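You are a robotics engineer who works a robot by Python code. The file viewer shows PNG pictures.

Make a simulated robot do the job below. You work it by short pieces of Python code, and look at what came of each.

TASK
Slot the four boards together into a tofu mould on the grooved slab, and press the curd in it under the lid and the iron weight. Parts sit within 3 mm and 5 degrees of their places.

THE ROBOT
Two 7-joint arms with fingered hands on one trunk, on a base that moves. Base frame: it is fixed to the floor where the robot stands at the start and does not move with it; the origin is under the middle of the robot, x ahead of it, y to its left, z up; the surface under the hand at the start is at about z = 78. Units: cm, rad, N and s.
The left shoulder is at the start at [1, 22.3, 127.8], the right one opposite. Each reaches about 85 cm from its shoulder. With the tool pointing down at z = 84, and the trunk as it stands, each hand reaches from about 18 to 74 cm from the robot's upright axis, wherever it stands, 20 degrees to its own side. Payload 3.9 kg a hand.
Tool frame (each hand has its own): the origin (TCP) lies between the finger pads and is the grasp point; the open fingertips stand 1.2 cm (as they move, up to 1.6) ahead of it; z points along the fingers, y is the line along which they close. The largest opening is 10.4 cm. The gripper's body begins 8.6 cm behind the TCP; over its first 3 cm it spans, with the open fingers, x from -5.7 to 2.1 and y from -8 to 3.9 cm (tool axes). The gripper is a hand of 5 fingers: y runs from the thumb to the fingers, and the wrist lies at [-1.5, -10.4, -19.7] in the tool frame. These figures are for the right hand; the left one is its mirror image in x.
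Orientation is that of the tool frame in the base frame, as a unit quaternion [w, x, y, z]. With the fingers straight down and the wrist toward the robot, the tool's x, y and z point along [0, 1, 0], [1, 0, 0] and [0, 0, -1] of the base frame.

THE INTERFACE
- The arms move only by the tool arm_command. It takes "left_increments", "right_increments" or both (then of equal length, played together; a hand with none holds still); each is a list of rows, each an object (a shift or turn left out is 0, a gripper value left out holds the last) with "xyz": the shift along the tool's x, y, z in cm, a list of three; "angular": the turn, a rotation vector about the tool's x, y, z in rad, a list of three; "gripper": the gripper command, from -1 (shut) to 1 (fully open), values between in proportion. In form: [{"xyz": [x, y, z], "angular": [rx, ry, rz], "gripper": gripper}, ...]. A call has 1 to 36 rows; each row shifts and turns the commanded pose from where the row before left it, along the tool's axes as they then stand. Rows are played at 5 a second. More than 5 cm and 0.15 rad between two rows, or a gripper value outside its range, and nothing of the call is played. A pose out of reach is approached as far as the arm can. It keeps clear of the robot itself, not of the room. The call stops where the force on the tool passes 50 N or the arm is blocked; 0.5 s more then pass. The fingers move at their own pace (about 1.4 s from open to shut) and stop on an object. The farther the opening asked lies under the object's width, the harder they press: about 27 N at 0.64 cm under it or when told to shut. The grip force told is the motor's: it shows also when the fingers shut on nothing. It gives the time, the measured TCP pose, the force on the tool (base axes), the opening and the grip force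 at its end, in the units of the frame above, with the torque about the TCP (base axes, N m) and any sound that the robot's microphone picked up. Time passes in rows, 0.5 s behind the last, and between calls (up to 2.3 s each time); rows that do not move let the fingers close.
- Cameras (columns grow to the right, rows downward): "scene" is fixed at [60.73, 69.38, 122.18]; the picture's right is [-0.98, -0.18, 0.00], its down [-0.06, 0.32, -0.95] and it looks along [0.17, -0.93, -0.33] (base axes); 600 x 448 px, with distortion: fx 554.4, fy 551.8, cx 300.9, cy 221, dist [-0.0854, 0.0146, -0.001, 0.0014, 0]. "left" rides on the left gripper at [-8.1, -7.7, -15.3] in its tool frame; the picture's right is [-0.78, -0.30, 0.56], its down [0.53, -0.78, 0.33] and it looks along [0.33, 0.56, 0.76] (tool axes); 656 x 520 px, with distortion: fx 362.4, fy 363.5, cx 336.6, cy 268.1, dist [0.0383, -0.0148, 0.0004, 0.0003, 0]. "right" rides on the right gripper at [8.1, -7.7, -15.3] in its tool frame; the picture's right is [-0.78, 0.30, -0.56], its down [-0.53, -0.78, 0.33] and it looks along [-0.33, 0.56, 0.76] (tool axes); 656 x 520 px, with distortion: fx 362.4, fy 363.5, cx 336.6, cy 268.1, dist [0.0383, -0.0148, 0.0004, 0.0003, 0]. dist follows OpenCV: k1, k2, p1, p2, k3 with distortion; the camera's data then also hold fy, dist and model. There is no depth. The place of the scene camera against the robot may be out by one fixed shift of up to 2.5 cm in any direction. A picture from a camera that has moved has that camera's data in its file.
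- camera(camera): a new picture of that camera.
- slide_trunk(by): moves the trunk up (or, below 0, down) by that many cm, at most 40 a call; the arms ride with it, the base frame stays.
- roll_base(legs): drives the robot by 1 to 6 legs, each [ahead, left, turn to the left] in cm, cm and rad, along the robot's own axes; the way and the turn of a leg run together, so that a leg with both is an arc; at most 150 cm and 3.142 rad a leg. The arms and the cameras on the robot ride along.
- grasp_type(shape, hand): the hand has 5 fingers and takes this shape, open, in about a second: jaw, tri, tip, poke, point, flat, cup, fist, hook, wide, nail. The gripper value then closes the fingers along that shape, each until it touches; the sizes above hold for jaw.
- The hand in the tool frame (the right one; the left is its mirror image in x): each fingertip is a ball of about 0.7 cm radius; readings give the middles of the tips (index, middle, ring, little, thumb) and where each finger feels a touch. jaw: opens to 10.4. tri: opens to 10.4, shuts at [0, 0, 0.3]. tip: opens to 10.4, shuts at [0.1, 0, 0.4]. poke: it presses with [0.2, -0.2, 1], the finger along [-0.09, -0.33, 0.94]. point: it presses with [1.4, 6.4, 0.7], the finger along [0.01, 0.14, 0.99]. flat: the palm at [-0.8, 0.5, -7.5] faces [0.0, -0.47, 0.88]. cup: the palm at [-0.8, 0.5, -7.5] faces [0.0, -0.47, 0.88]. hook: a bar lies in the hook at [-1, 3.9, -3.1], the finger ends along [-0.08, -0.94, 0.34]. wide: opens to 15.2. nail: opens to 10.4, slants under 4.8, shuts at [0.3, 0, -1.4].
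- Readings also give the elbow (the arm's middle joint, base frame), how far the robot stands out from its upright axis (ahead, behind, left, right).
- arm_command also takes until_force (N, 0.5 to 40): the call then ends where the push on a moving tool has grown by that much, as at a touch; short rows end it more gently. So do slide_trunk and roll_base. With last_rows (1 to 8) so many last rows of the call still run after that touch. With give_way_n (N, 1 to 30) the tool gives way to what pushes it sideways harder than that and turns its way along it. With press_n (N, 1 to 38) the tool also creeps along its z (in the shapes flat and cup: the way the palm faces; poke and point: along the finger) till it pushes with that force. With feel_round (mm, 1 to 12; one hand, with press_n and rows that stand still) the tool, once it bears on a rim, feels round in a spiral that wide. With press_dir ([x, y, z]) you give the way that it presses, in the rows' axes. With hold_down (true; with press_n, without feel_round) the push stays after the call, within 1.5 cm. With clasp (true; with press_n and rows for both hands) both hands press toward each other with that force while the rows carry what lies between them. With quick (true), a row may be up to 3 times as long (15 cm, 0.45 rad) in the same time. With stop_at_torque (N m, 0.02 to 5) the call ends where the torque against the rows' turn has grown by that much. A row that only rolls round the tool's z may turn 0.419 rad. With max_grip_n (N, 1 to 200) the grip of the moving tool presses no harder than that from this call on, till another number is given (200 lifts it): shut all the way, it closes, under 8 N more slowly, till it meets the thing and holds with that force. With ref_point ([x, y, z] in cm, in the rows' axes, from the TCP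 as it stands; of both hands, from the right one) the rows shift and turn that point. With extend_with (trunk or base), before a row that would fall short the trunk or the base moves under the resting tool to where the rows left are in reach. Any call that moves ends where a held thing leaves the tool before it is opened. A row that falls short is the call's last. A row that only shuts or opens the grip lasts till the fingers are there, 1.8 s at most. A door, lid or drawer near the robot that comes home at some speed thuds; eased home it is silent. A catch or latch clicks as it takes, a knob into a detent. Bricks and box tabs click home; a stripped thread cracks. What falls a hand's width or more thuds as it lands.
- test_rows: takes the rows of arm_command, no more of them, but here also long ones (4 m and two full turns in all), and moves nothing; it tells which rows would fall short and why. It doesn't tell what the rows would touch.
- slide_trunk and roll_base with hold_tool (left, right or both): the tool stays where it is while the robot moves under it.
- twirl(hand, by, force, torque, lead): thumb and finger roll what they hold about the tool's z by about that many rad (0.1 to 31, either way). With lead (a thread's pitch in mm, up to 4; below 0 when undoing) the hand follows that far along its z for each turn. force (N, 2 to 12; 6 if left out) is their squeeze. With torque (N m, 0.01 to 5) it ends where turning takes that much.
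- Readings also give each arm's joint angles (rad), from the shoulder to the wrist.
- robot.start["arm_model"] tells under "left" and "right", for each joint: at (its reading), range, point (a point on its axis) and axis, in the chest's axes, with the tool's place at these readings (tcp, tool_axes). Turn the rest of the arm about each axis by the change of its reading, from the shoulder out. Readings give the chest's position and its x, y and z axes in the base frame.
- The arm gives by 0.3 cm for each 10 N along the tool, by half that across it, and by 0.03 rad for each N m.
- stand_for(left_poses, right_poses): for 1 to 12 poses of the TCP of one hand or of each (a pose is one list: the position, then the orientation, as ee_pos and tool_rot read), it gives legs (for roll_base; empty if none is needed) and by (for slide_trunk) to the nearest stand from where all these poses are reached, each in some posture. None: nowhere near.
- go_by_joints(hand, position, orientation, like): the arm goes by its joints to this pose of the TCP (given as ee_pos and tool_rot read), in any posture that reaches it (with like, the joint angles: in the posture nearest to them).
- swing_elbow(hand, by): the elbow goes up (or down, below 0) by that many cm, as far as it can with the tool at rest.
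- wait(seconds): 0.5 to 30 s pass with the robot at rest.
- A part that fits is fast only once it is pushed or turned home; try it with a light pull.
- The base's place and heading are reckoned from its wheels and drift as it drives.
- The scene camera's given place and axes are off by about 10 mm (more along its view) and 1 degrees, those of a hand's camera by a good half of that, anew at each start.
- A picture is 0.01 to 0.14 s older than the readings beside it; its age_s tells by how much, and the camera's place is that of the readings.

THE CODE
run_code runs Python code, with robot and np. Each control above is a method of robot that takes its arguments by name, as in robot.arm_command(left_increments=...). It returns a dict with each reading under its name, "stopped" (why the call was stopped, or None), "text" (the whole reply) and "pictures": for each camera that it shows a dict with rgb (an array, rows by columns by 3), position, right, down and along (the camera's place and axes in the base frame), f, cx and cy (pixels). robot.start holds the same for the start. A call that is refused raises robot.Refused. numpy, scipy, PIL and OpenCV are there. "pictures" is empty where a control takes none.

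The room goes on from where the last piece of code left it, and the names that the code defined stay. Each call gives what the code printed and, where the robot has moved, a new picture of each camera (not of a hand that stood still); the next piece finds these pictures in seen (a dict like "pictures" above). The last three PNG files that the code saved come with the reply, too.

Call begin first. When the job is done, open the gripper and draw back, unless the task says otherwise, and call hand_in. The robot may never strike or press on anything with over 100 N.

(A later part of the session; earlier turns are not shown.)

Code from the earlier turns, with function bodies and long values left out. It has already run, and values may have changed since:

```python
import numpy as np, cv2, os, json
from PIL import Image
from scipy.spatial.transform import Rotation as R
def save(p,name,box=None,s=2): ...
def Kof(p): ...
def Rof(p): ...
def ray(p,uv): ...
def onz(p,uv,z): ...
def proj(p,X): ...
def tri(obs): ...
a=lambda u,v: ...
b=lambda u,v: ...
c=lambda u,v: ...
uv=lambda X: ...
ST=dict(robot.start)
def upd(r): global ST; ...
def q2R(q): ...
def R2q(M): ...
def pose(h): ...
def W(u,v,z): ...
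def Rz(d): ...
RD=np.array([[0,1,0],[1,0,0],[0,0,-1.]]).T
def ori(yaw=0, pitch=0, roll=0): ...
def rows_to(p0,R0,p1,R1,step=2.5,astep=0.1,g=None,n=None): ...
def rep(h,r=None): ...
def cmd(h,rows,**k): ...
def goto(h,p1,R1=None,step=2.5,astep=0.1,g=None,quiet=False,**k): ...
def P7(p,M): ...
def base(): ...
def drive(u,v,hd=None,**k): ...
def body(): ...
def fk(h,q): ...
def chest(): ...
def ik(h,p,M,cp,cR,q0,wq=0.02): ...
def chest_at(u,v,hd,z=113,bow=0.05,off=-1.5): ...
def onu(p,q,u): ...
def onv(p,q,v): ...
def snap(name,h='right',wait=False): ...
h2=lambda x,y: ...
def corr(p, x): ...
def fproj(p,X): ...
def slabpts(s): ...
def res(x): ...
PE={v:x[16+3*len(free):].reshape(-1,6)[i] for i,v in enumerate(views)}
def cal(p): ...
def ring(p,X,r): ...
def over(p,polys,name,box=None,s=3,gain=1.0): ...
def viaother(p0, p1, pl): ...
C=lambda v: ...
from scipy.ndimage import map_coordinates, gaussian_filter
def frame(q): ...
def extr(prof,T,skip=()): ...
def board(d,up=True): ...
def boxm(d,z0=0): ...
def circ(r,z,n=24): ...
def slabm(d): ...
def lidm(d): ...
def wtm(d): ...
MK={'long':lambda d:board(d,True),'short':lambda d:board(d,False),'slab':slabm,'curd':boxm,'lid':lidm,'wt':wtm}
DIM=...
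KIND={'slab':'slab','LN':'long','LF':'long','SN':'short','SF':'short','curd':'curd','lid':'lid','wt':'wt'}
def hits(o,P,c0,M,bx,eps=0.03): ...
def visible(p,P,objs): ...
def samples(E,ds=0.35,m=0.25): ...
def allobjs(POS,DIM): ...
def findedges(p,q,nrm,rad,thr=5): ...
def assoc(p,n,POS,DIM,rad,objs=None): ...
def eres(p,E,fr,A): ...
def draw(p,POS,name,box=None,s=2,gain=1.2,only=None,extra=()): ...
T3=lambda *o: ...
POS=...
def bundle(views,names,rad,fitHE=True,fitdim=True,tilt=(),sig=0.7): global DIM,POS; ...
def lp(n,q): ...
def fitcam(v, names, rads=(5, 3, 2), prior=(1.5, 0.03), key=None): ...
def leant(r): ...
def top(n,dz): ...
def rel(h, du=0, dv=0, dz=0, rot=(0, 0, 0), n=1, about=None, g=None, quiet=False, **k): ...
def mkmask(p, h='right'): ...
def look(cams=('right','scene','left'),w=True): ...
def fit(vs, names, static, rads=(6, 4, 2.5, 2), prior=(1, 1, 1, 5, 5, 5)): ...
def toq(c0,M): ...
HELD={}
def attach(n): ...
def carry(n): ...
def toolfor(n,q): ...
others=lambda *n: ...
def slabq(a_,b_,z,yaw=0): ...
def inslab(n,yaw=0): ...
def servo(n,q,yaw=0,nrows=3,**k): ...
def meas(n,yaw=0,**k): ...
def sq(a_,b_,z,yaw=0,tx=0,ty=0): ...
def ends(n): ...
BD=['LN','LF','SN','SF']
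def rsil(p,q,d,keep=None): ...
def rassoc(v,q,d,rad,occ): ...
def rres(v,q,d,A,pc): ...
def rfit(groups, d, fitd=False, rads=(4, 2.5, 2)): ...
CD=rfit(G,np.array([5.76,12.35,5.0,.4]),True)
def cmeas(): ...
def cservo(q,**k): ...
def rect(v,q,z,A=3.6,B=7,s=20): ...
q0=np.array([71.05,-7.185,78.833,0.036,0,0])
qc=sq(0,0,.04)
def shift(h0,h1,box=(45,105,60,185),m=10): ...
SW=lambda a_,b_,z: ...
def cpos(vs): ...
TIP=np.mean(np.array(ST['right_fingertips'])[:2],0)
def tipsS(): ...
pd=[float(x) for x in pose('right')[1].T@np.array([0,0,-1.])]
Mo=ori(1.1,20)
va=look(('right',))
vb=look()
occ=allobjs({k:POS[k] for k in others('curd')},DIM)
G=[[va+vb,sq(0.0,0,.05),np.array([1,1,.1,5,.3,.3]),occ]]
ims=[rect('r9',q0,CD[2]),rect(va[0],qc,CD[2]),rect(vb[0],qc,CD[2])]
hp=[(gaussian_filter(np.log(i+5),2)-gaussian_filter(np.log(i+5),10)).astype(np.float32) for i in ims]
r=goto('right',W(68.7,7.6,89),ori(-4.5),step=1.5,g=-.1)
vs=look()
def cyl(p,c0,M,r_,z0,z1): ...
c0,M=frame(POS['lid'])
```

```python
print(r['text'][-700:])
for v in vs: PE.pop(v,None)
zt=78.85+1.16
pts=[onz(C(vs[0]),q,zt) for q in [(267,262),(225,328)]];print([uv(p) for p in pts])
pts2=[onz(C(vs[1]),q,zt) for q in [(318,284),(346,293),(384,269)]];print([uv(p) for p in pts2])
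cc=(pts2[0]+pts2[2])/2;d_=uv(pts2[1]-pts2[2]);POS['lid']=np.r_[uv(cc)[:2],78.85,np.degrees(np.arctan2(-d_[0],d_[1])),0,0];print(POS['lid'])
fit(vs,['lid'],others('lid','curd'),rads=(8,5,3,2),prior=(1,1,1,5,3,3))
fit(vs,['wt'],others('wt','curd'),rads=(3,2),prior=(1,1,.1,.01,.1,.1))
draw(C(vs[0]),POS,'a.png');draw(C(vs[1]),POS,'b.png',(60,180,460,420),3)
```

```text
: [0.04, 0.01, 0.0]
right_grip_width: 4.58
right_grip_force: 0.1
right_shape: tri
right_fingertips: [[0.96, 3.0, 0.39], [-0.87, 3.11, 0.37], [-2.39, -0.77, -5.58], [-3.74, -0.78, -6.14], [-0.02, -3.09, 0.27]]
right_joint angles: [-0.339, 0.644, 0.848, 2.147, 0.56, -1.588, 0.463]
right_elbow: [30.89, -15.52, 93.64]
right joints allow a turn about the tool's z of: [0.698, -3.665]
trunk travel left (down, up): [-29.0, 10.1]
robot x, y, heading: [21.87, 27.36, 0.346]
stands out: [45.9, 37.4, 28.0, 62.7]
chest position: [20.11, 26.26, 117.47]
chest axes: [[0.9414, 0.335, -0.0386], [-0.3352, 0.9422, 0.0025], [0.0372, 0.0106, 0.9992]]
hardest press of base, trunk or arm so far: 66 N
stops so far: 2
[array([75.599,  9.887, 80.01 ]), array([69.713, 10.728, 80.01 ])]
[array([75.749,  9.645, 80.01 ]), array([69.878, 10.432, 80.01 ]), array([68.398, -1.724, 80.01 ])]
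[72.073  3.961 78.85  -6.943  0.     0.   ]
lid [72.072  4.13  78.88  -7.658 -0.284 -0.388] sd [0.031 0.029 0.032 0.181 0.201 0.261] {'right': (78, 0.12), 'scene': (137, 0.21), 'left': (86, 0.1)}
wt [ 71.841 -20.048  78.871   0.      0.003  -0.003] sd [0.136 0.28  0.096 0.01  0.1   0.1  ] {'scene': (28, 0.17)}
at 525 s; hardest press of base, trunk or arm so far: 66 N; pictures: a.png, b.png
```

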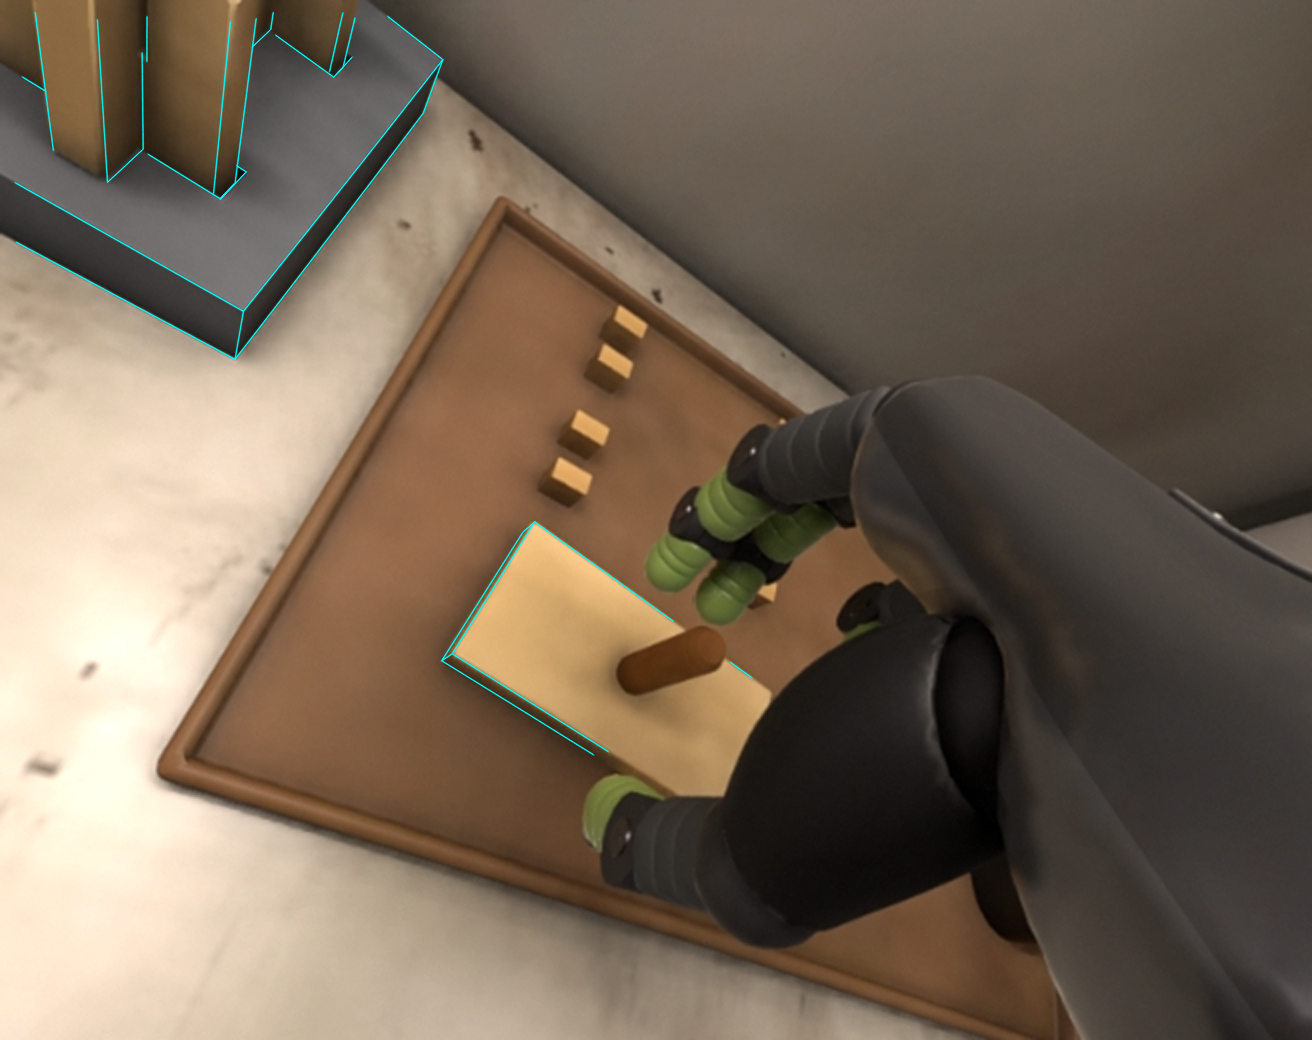

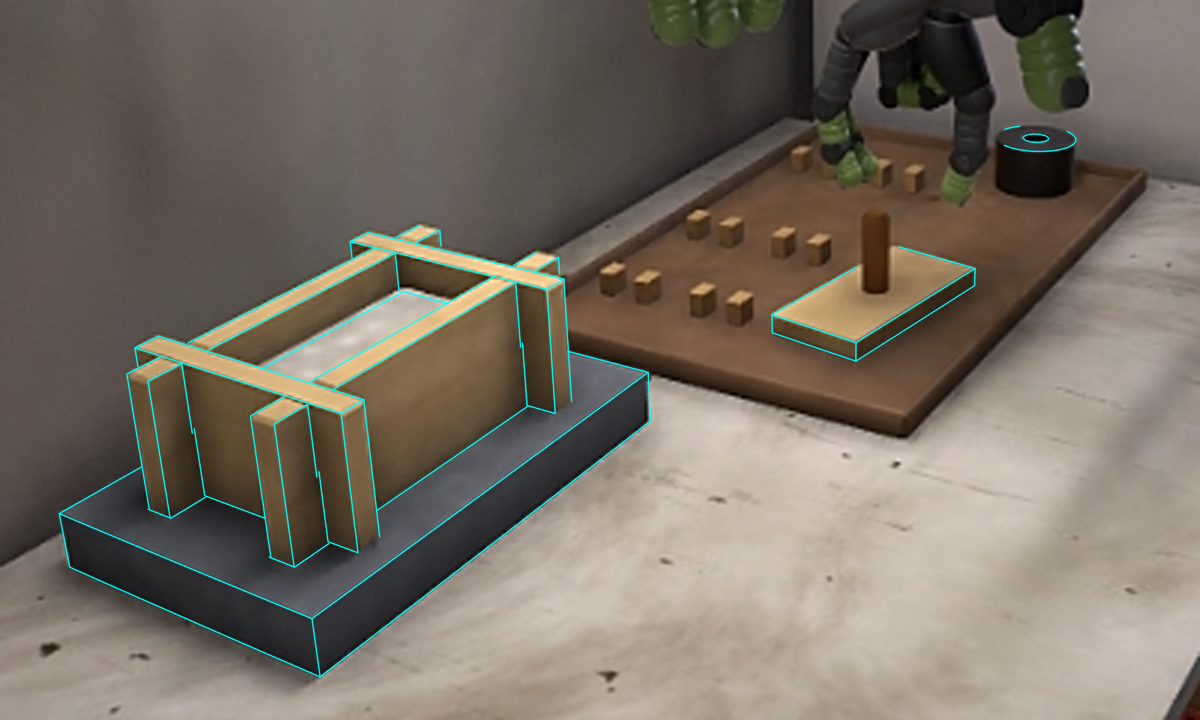

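```python
c0,M=frame(POS['lid']);y=POS['lid'][3]
r=goto('right',np.r_[c0[:2],88]+W(.15,0,0),ori(y),step=1)
vs=look();fit(vs,['lid'],others('lid','curd'),rads=(4,2),prior=(1,1,.1,3,.1,.1));c1,M=frame(POS['lid'])
if np.linalg.norm(c1-c0)<.3:
    r=goto('right',np.r_[c1[:2],83.2]+W(.15,0,0),ori(y),step=.6,until_force=3);body();print(leant(r))
    vs=look();fit(vs,['lid'],others('lid','curd'),rads=(4,2),prior=(1,1,.1,3,.1,.1));attach('lid')
    draw(C(vs[0]),POS,'a.png',extra=cyl(C(vs[0]),*frame(POS['lid']),.75,1.16,6.0))
```

```text
right uvz [72.313  4.073 88.1  ] F(uvz) [0.071 0.667 0.3  ] T [ 0.004 -0.009  0.   ] w 4.58 gf 0.1 stopped: None
  err [ 0.091 -0.058  0.1  ] ang [ 0.039  0.157 -0.092]
lid [72.092  4.103 78.889 -7.559 -0.305 -0.41 ] sd [0.028 0.022 0.025 0.101 0.088 0.094] {'right': (115, 0.19), 'scene': (130, 0.17), 'left': (96, 0.18)}
right uvz [72.029  4.148 83.17 ] F(uvz) [ 0.047  0.445 -0.3  ] T [0.015 0.016 0.01 ] w 4.58 gf 0.1 stopped: None
  err [-0.213  0.045 -0.03 ] ang [ 0.039  0.157 -0.092]
elbows L [ 26.213  68.38  111.95 ] R [34.041 -2.87  92.62 ] chest [  9.653  31.634 117.46 ] [ 0.941  0.335 -0.039] trunk [-29.0, 10.1] out [45.9, 37.4, 28.0, 67.6]
[]
lid [72.095  4.112 78.888 -7.543 -0.319 -0.421] sd [0.03  0.025 0.027 0.161 0.092 0.095] {'right': (82, 0.21), 'scene': (124, 0.19), 'left': (98, 0.16)}
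 in tool [-0.015  0.077  4.292] [-0.279 -0.579  0.206]
at 530 s; hardest press of base, trunk or arm so far: 66 N; pictures: scene, right, a.png
```

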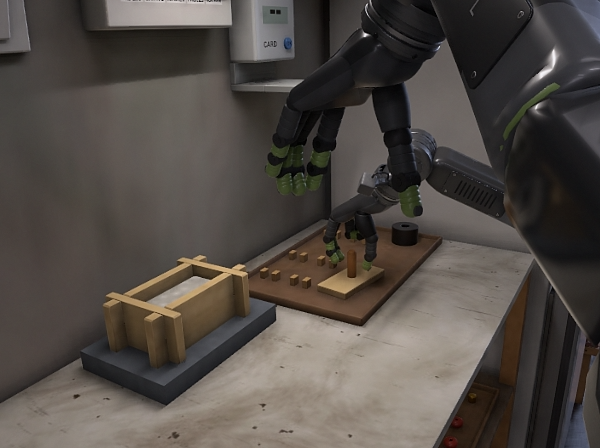

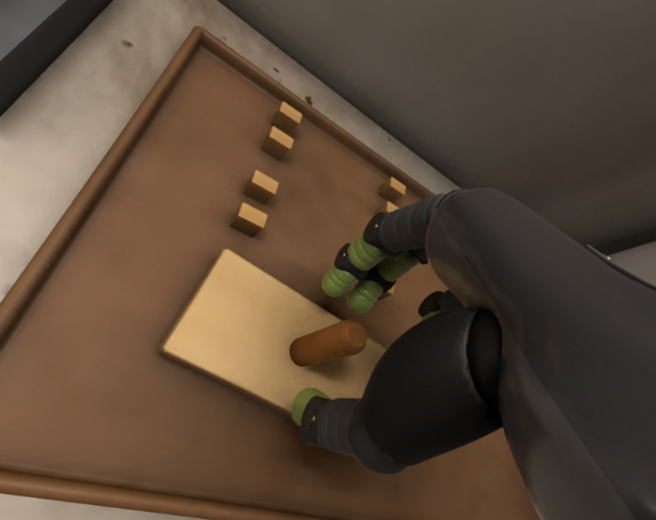

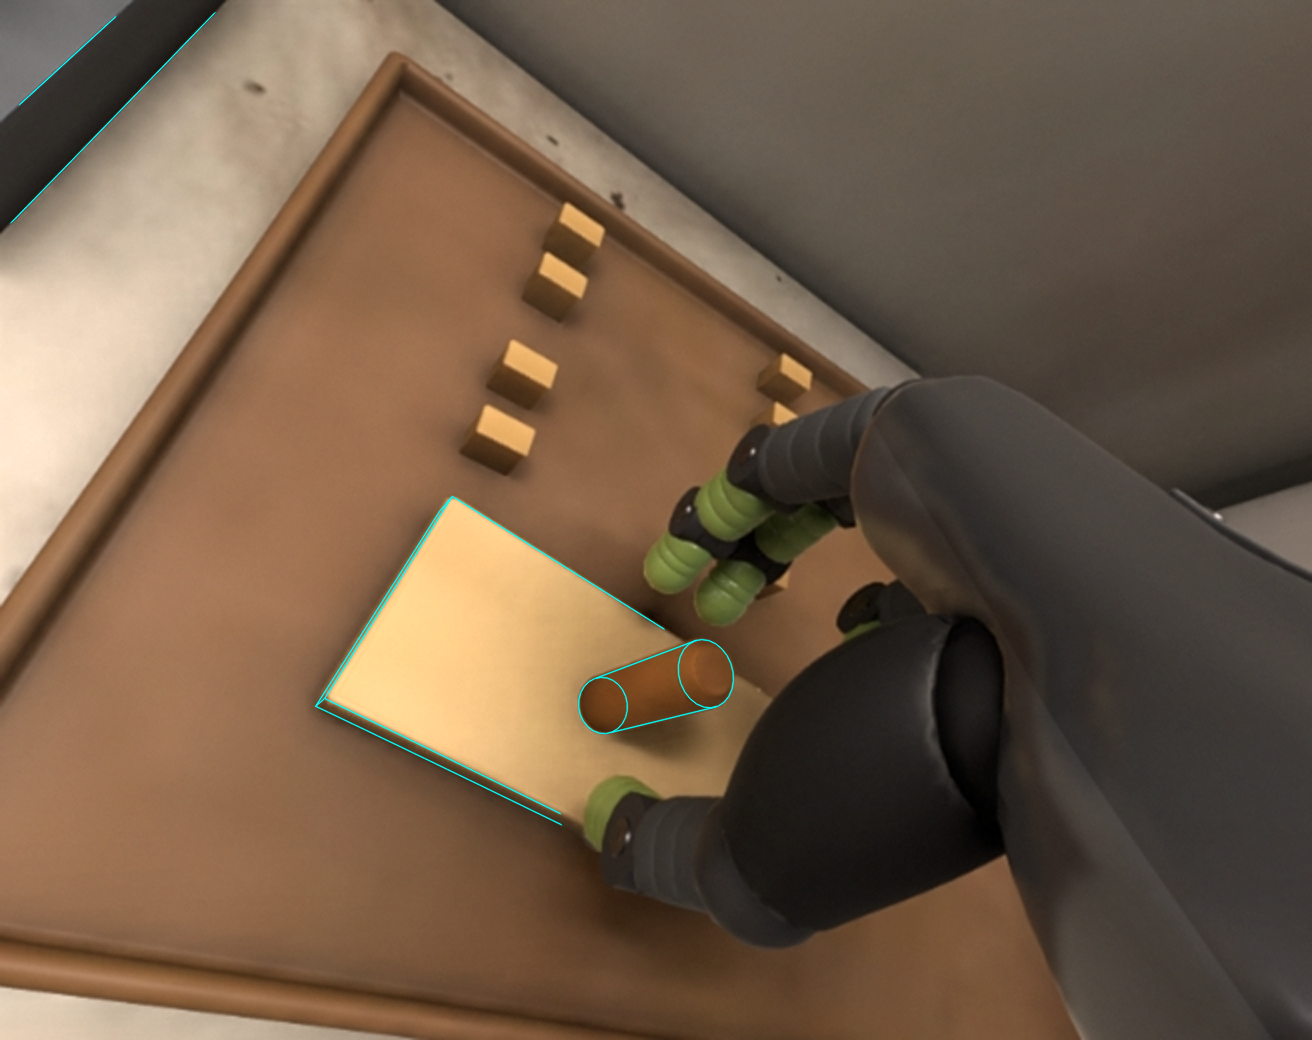

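```python
r=rel('right',du=.18,n=1)
r=cmd('right',[{'gripper':-1}]*3,max_grip_n=6);rep('right');print(ST['right_fingertips'],leant(r))
vs=look();fit(vs,['lid'],others('lid','curd'));attach('lid')
r=rel('right',dz=1.5,n=4);vs=meas('lid')
r=rel('right',dz=2,n=4);vs=meas('lid');print(ST['right_fingertips'])
draw(C(vs[0]),POS,'a.png',extra=cyl(C(vs[0]),*frame(POS['lid']),.75,1.16,6.0))
```

```text
right uvz [72.228  4.073 83.15 ] F(uvz) [-0.081  0.503 -1.   ] T [-0.019 -0.007  0.01 ] w 4.58 gf 0.0 stopped: None
right uvz [72.231  4.063 83.14 ] F(uvz) [0.001 0.854 1.2  ] T [-0.009 -0.004  0.03 ] w 0.68 gf 4.2 stopped: None
[[0.92, 0.94, 0.4], [-0.89, 0.72, 0.4], [-2.44, -0.66, -6.02], [-3.59, -0.85, -6.63], [0.03, -1.58, 0.29]] ['right_touch: [[0.63, 0.48, 0.32], [-0.47, 0.44, 0.41], -, -, [0.1, -0.94, 0.25]]']
lid [72.212  4.117 78.881 -8.507 -0.487 -0.528] sd [0.036 0.029 0.03  0.165 0.21  0.314] {'right': (93, 0.37), 'scene': (123, 0.27), 'left': (89, 0.25)}
 in tool [ 0.05  -0.001  4.259] [-0.45  -0.682 -0.758]
right uvz [72.357  4.099 84.6  ] F(uvz) [ 0.586  0.432 -0.6  ] T [-0.025 -0.02  -0.03 ] w 0.66 gf 4.4 stopped: None
['right_touch: [[0.59, 0.42, 0.37], [-0.47, 0.42, 0.38], -, -, [0.09, -0.89, 0.27]]']
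lid [72.255  4.263 80.376 -9.528  1.209 -0.534] sd [0.033 0.026 0.028 0.146 0.207 0.263] {'right': (110, 0.41), 'scene': (131, 0.17), 'left': (108, 0.09)}
 in tool [ 0.138 -0.115  4.214] [ 1.243 -0.709 -1.777]
 in slab [-12.739 -29.316  -0.767 -10.6     1.209  -0.534] F [-0.048  0.1   -0.4  ] w 0.66
right uvz [72.443  4.068 86.61 ] F(uvz) [ 0.305  0.327 -0.6  ] T [-0.029  0.021  0.01 ] w 0.51 gf 5.8 stopped: None
['right_touch: [[0.58, 0.61, 0.37], [-0.43, 0.38, 0.42], -, -, [0.07, -0.88, 0.34]]']
lid [ 72.113   4.327  82.396 -14.001  -0.328   2.101] sd [0.036 0.025 0.031 0.125 0.221 0.248] {'right': (113, 0.36), 'scene': (124, 0.22), 'left': (103, 0.09)}
 in tool [ 0.205 -0.369  4.215] [-0.165  1.962 -6.25 ]
 in slab [-12.88  -29.25    1.252 -15.073  -0.328   2.101] F [-0.34  -0.148 -0.97 ] w 0.51
[[0.94, 1.02, 0.47], [-0.94, 0.8, 0.57], [-2.47, -0.3, -6.52], [-3.7, -0.58, -7.02], [0.03, -1.43, 0.3]]
at 536 s; hardest press of base, trunk or arm so far: 66 N; pictures: scene, right, a.png
```

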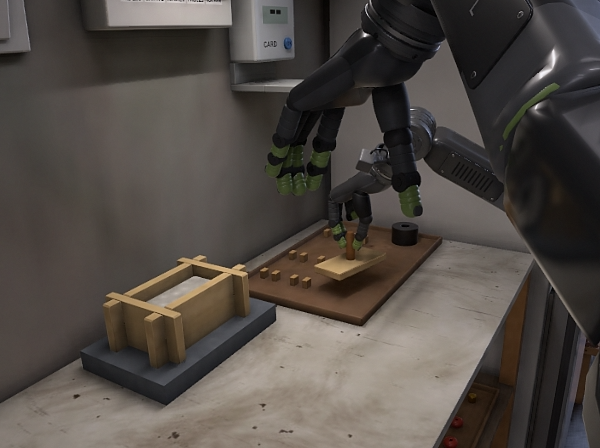

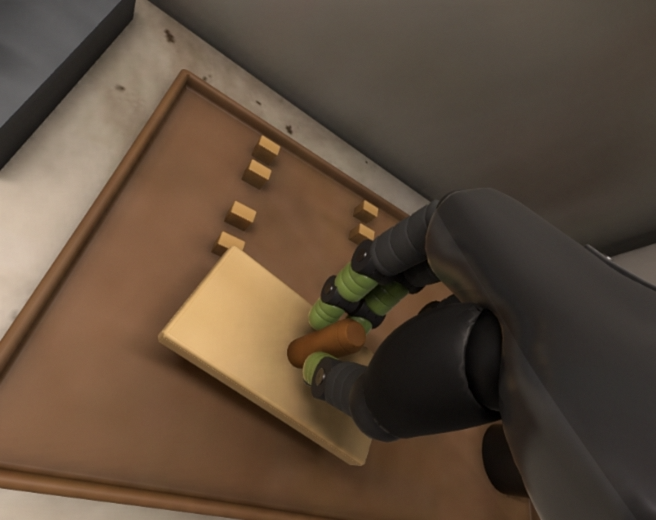

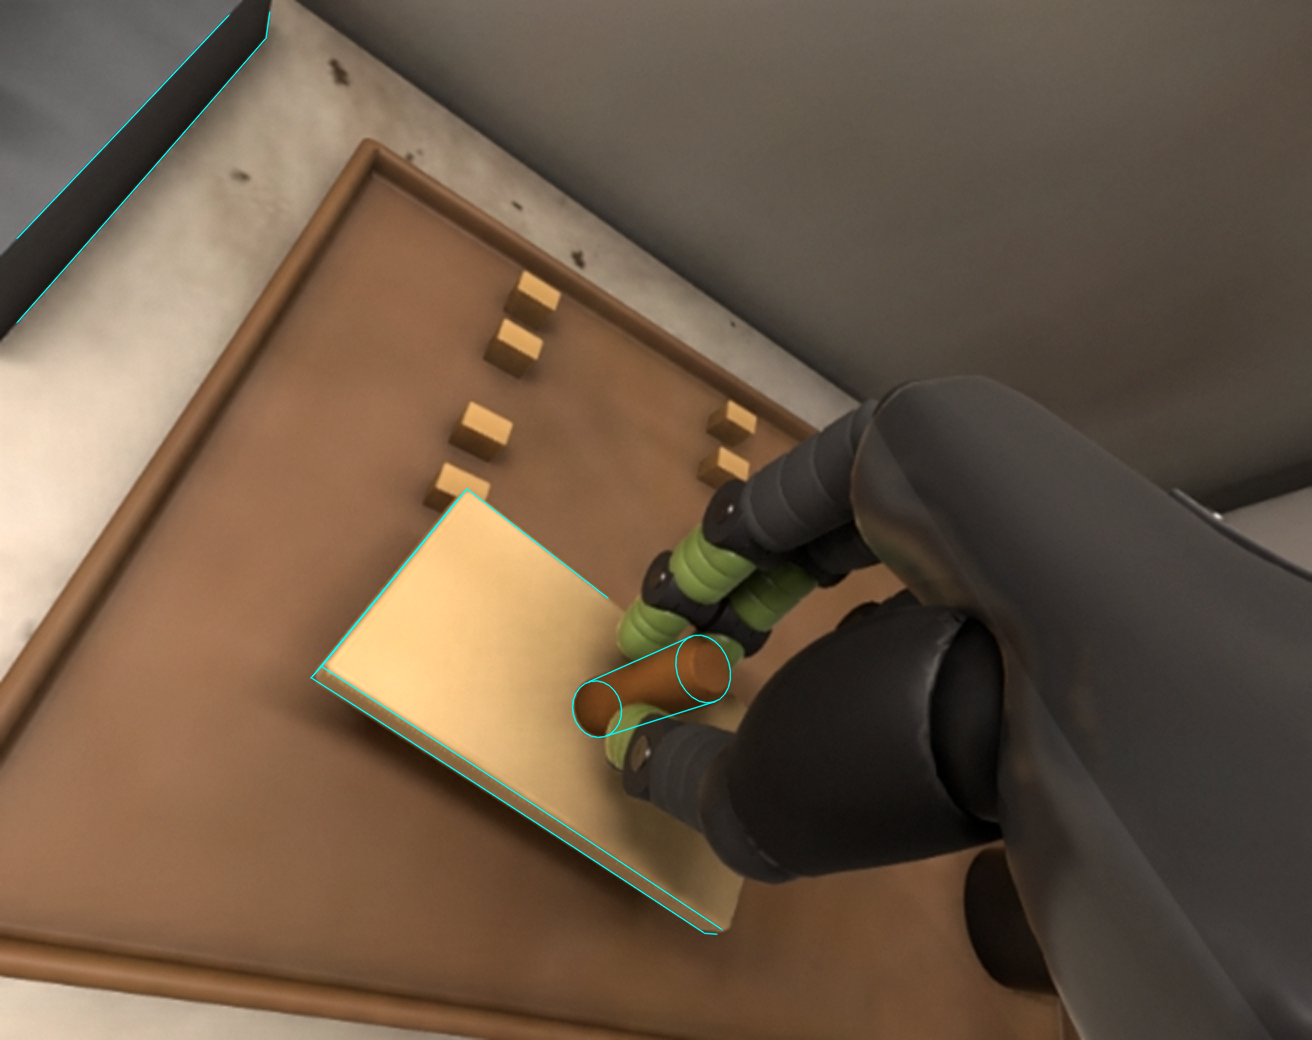

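```python
def lmeas(**k):
    carry('lid');vs=look();fit(vs,['lid'],others('lid','curd'),**k);attach('lid');print(' in slab',inslab('lid'),'F',uv(np.array(ST['right_mean force'])),'w',ST['right_grip_width']);return vs
tp,tR=toolfor('lid',sq(-8,-20,8.5));r=goto('right',tp,tR,step=1,astep=.04)
vs=lmeas(rads=(12,8,5,3,2),prior=(1,1,1,15,5,5))
tp,tR=toolfor('lid',sq(0.02,.06,8.3));r=goto('right',tp,tR,step=1,astep=.04);body()
vs=lmeas(rads=(12,8,5,3,2),prior=(1,1,1,15,5,5))
draw(C(vs[0]),POS,'a.png',only=BD+['lid']);draw(C(vs[1]),POS,'b.png',(60,180,330,420),4,only=BD+['lid'])
```

```text
right uvz [76.872 13.581 93.88 ] F(uvz) [ 0.011 -0.316 -0.6  ] T [-0.03  -0.033  0.   ] w 0.38 gf 6.5 stopped: None
  err [-0.195  0.095  0.011] ang [-0.311  0.051 -0.154]
lid [76.922 13.581 89.486  7.994  0.373 -0.995] sd [0.02  0.015 0.023 0.142 0.2   0.231] {'right': (103, 0.61), 'scene': (128, 0.15), 'left': (72, 0.12)}
 in tool [ 0.014 -0.105  4.383] [0.634 1.156 0.81 ]
 in slab [ -7.898 -20.087   8.342   6.922   0.373  -0.995] F [ 0.018 -0.249 -0.78 ] w 0.38
right uvz [84.492 33.918 93.78 ] F(uvz) [-0.363 -0.456  0.3  ] T [-0.051  0.023  0.02 ] w 0.41 gf 3.8 stopped: None
  err [ 0.015  0.012 -0.05 ] ang [0.018 0.06  0.287]
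elbows L [ 26.213  68.38  111.95 ] R [54.398 13.783 99.4  ] chest [  9.818  31.792 117.47 ] [ 0.941  0.335 -0.04 ] trunk [-29.0, 10.1] out [60.9, 37.3, 28.0, 52.8]
lid [ 84.081  34.129  89.229   0.78   -0.887 -12.824] sd [0.011 0.013 0.018 0.109 0.227 0.307] {'right': (62, 0.23), 'scene': (92, 0.32), 'left': (123, 0.53)}
 in tool [ 0.274 -0.499  4.519] [ -0.232 -11.729   0.167]
 in slab [ -0.355   0.324   8.083  -0.292  -0.887 -12.824] F [-0.164 -0.104 -0.67 ] w 0.38
at 546 s; hardest press of base, trunk or arm so far: 66 N; pictures: scene, right, a.png, b.png
```

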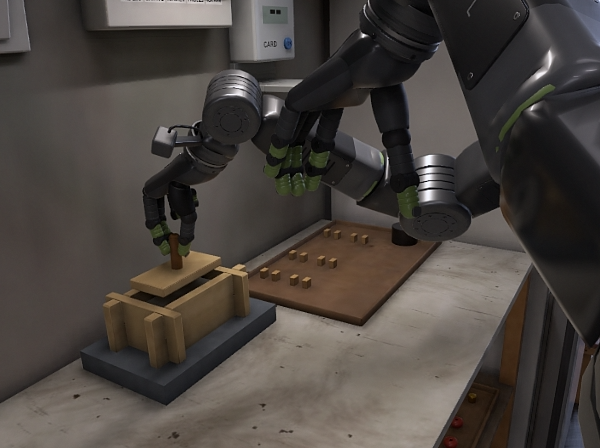

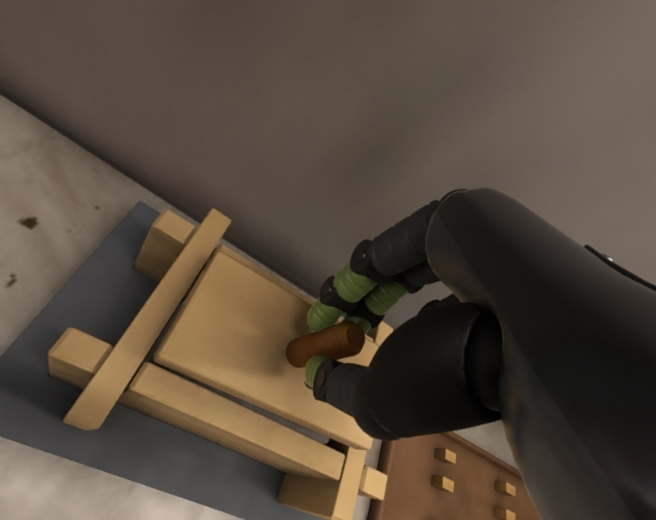

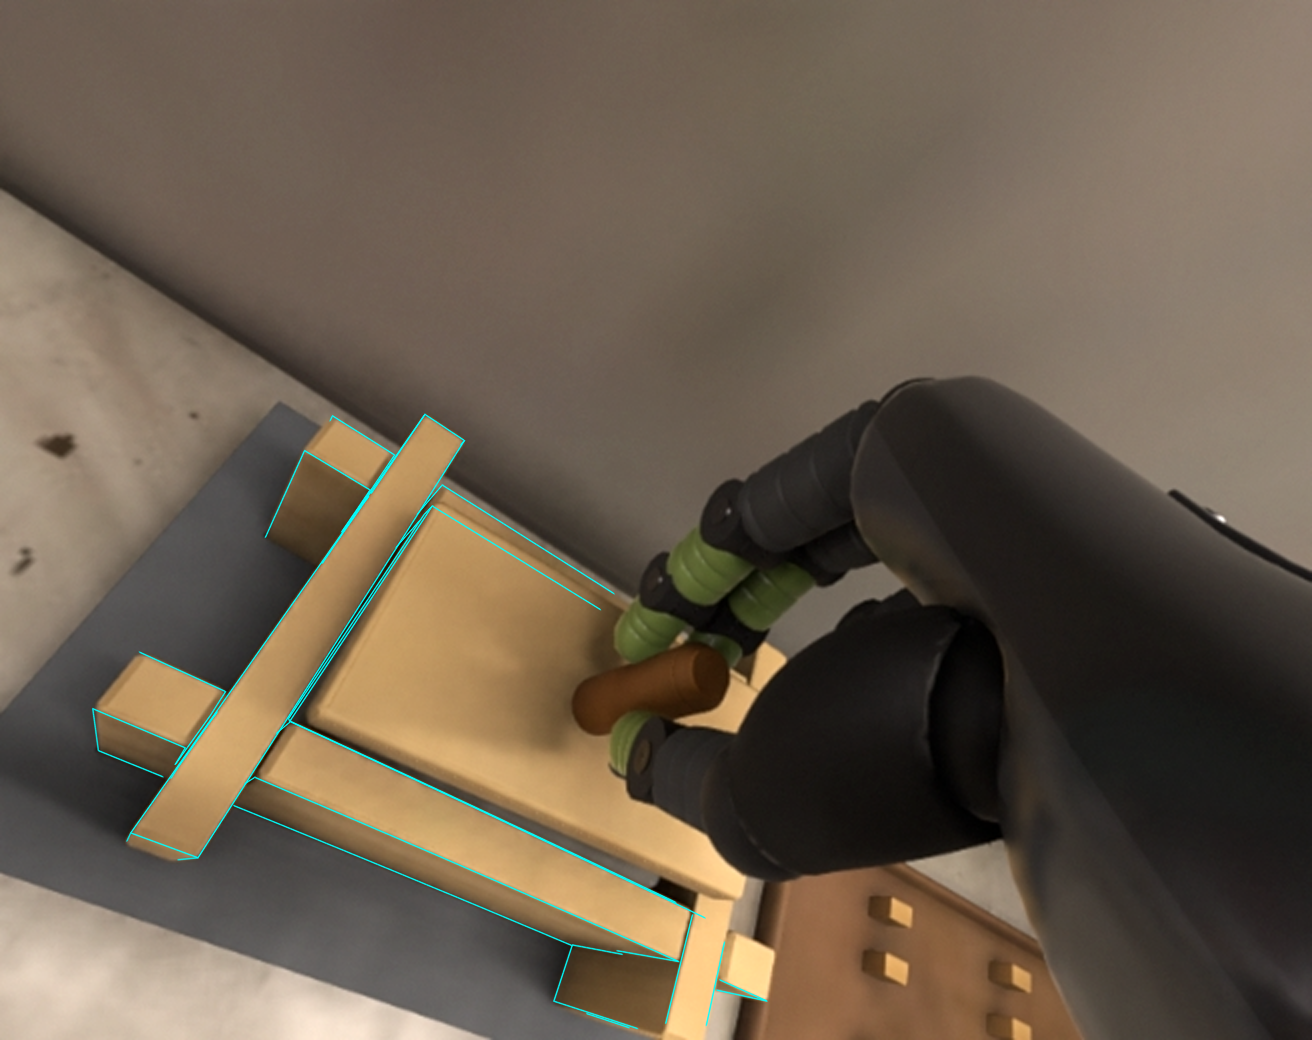

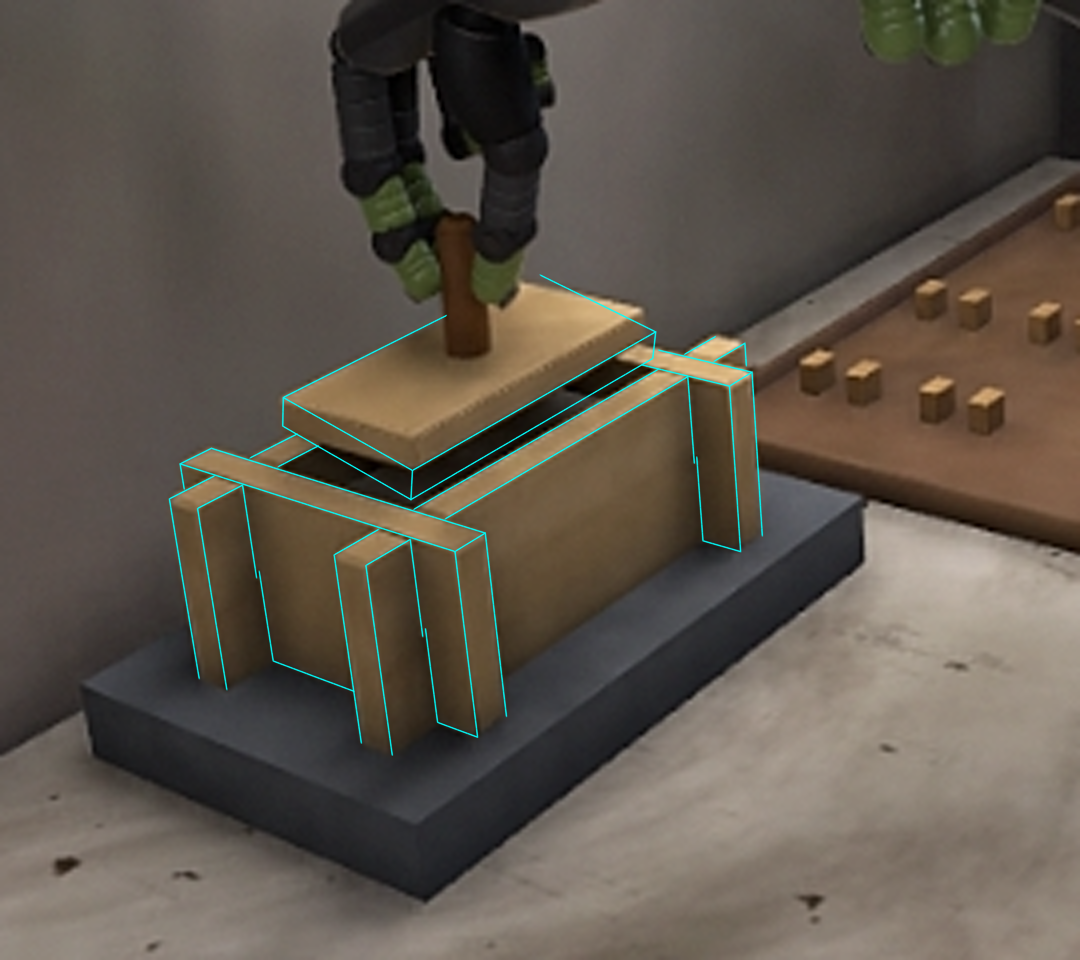

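```python
import io,contextlib
def score(vs,n):
    objs=allobjs(POS,DIM);E=MK[KIND[n]](DIM[KIND[n]])[0];s=0;N=0
    for v in vs:
        A=assoc(C(v),n,POS,DIM,2,objs)
        if A:r_=eres(C(v),E,frame(POS[n]),A);s+=np.exp(-(r_/.6)**2).sum();N+=len(r_)
    return s,N
def lfit(vs,yaws=(-3,0,3),prior=(.5,.5,.3,5,1.5,1.5)):
    carry('lid');q=POS['lid'].copy();best=None
    for dy in yaws:
        POS['lid']=q+[0,0,0,dy,0,0]
        with contextlib.redirect_stdout(io.StringIO()): fit(vs,['lid'],others('lid','curd','wt'),rads=(4,2.5,2),prior=prior)
        s=score(vs,'lid');print('   ',dy,inslab('lid'),np.round(s))
        if best is None or s[0]>best[0]:best=(s[0],POS['lid'].copy())
    POS['lid']=best[1];attach('lid');print(' in slab',inslab('lid'))
HELD['lid']=(np.array([.05,-.2,4.38]),RD.T@R.from_rotvec(np.radians([.6,1.1,.8])).as_matrix())
for v in vs:PE.pop(v,None)
lfit(vs)
draw(C(vs[0]),POS,'a.png',(100,160,420,500),3,only=BD+['lid']);draw(C(vs[1]),POS,'b.png',(100,200,260,330),6,only=BD+['lid'])
```

```text
-3 [-0.135  0.198  8.286  1.857  0.839 -0.939] [276. 380.]
    0 [-0.131  0.2    8.284  1.934  0.883 -0.943] [275. 380.]
    3 [-0.131  0.2    8.283  1.936  0.879 -0.937] [275. 380.]
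 in tool [ 0.148 -0.274  4.322] [1.511 0.163 2.366]
 in slab [-0.135  0.198  8.286  1.857  0.839 -0.939]
at 546 s; hardest press of base, trunk or arm so far: 66 N; pictures: a.png, b.png
```

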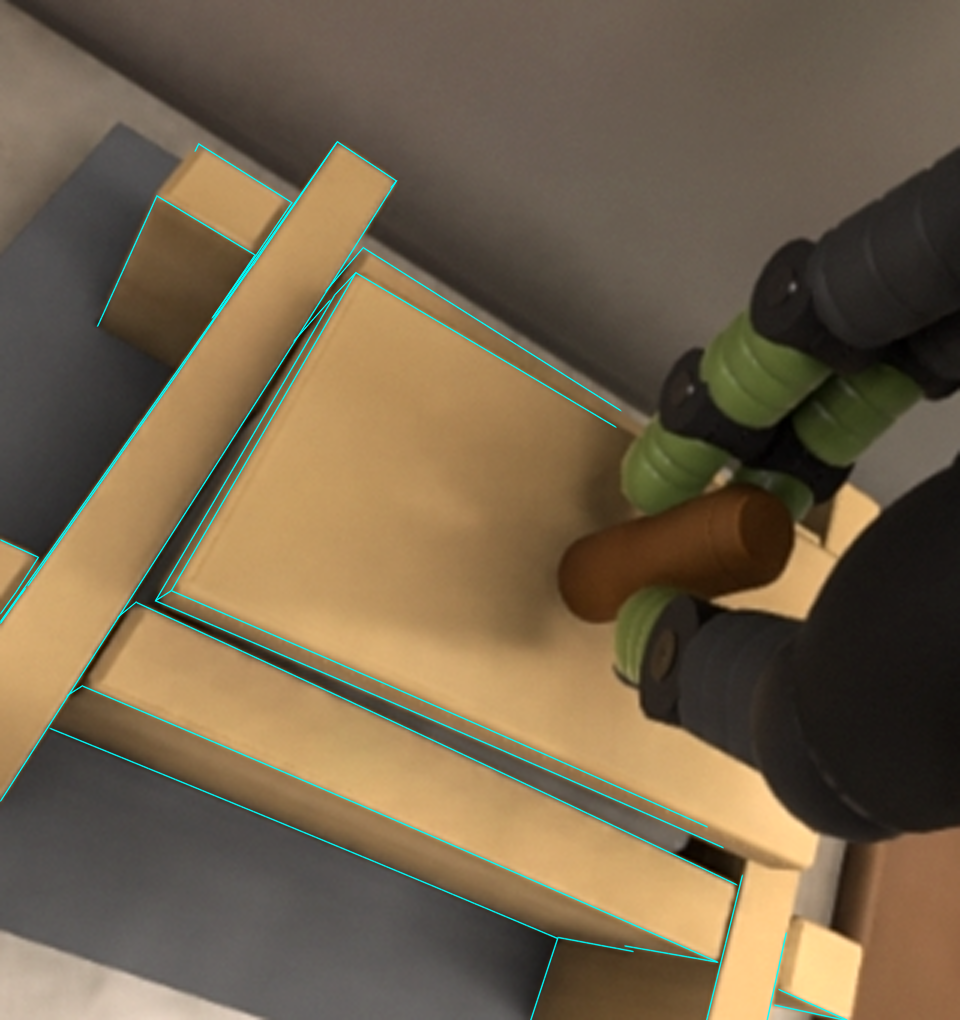

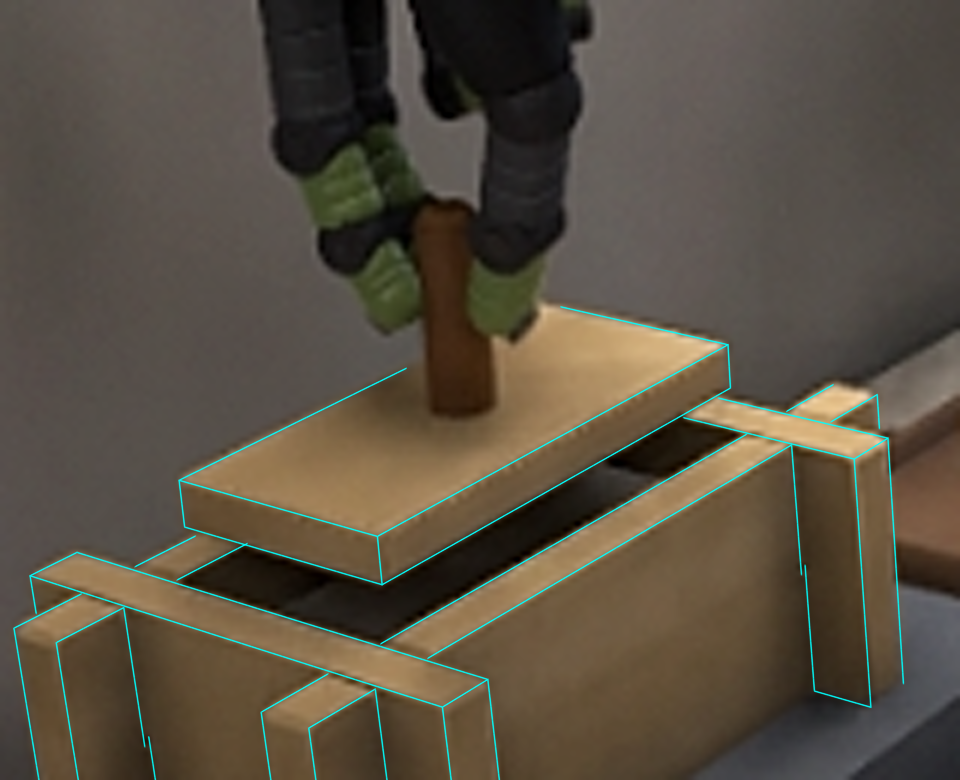

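```python
def lservo(q,**k):
    tp,tR=toolfor('lid',q);p0,R0=pose('right');r=cmd('right',rows_to(p0,R0,tp,tR,step=.3,astep=.015),**k);rep('right');vs=look();lfit(vs,yaws=(0,));print(' F',uv(np.array(ST['right_mean force'])));return vs
for i in range(3):
    vs=lservo(sq(.03,.09,7.25));e=inslab('lid')
    if abs(e[0]-.03)+abs(e[3])*.11<.12 and abs(e[1]-.09)<.1:break
draw(C(vs[0]),POS,'a.png',(100,160,420,500),3,only=BD+['lid']);draw(C(vs[1]),POS,'b.png',(100,200,260,330),6,only=BD+['lid'])
```

```text
right uvz [84.87  33.878 92.73 ] F(uvz) [ 0.538 -0.012 -0.8  ] T [ 0.007 -0.019  0.01 ] w 0.61 gf 4.0 stopped: None
    0 [-0.092  0.066  7.337 -1.094 -0.086  2.388] [281. 367.]
 in tool [ 0.102 -0.55   4.241] [1.519 2.929 1.274]
 in slab [-0.092  0.066  7.337 -1.094 -0.086  2.388]
 F [-0.095 -0.26  -0.29 ]
right uvz [84.678 33.849 92.81 ] F(uvz) [-0.597 -0.116 -0.2  ] T [-0.002 -0.022 -0.02 ] w 0.61 gf 4.7 stopped: None
    0 [-0.33   0.175  7.483 -0.937 -0.214  0.054] [190. 347.]
 in tool [ 0.22  -0.785  4.154] [1.111 2.761 0.257]
 in slab [-0.33   0.175  7.483 -0.937 -0.214  0.054]
 F [ 0.179  0.035 -0.18 ]
right uvz [85.038 33.801 92.43 ] F(uvz) [-0.608  0.2   -0.9  ] T [ 0.004 -0.009 -0.02 ] w 0.63 gf 3.9 stopped: None
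    0 [-0.123  0.016  7.239 -2.261 -1.547 -0.091] [144. 337.]
 in tool [ 0.107 -0.913  4.007] [-0.224  2.493 -1.451]
 in slab [-0.123  0.016  7.239 -2.261 -1.547 -0.091]
 F [ 0.362 -0.11  -1.01 ]
at 551 s; hardest press of base, trunk or arm so far: 66 N; pictures: scene, right, a.png, b.png
```

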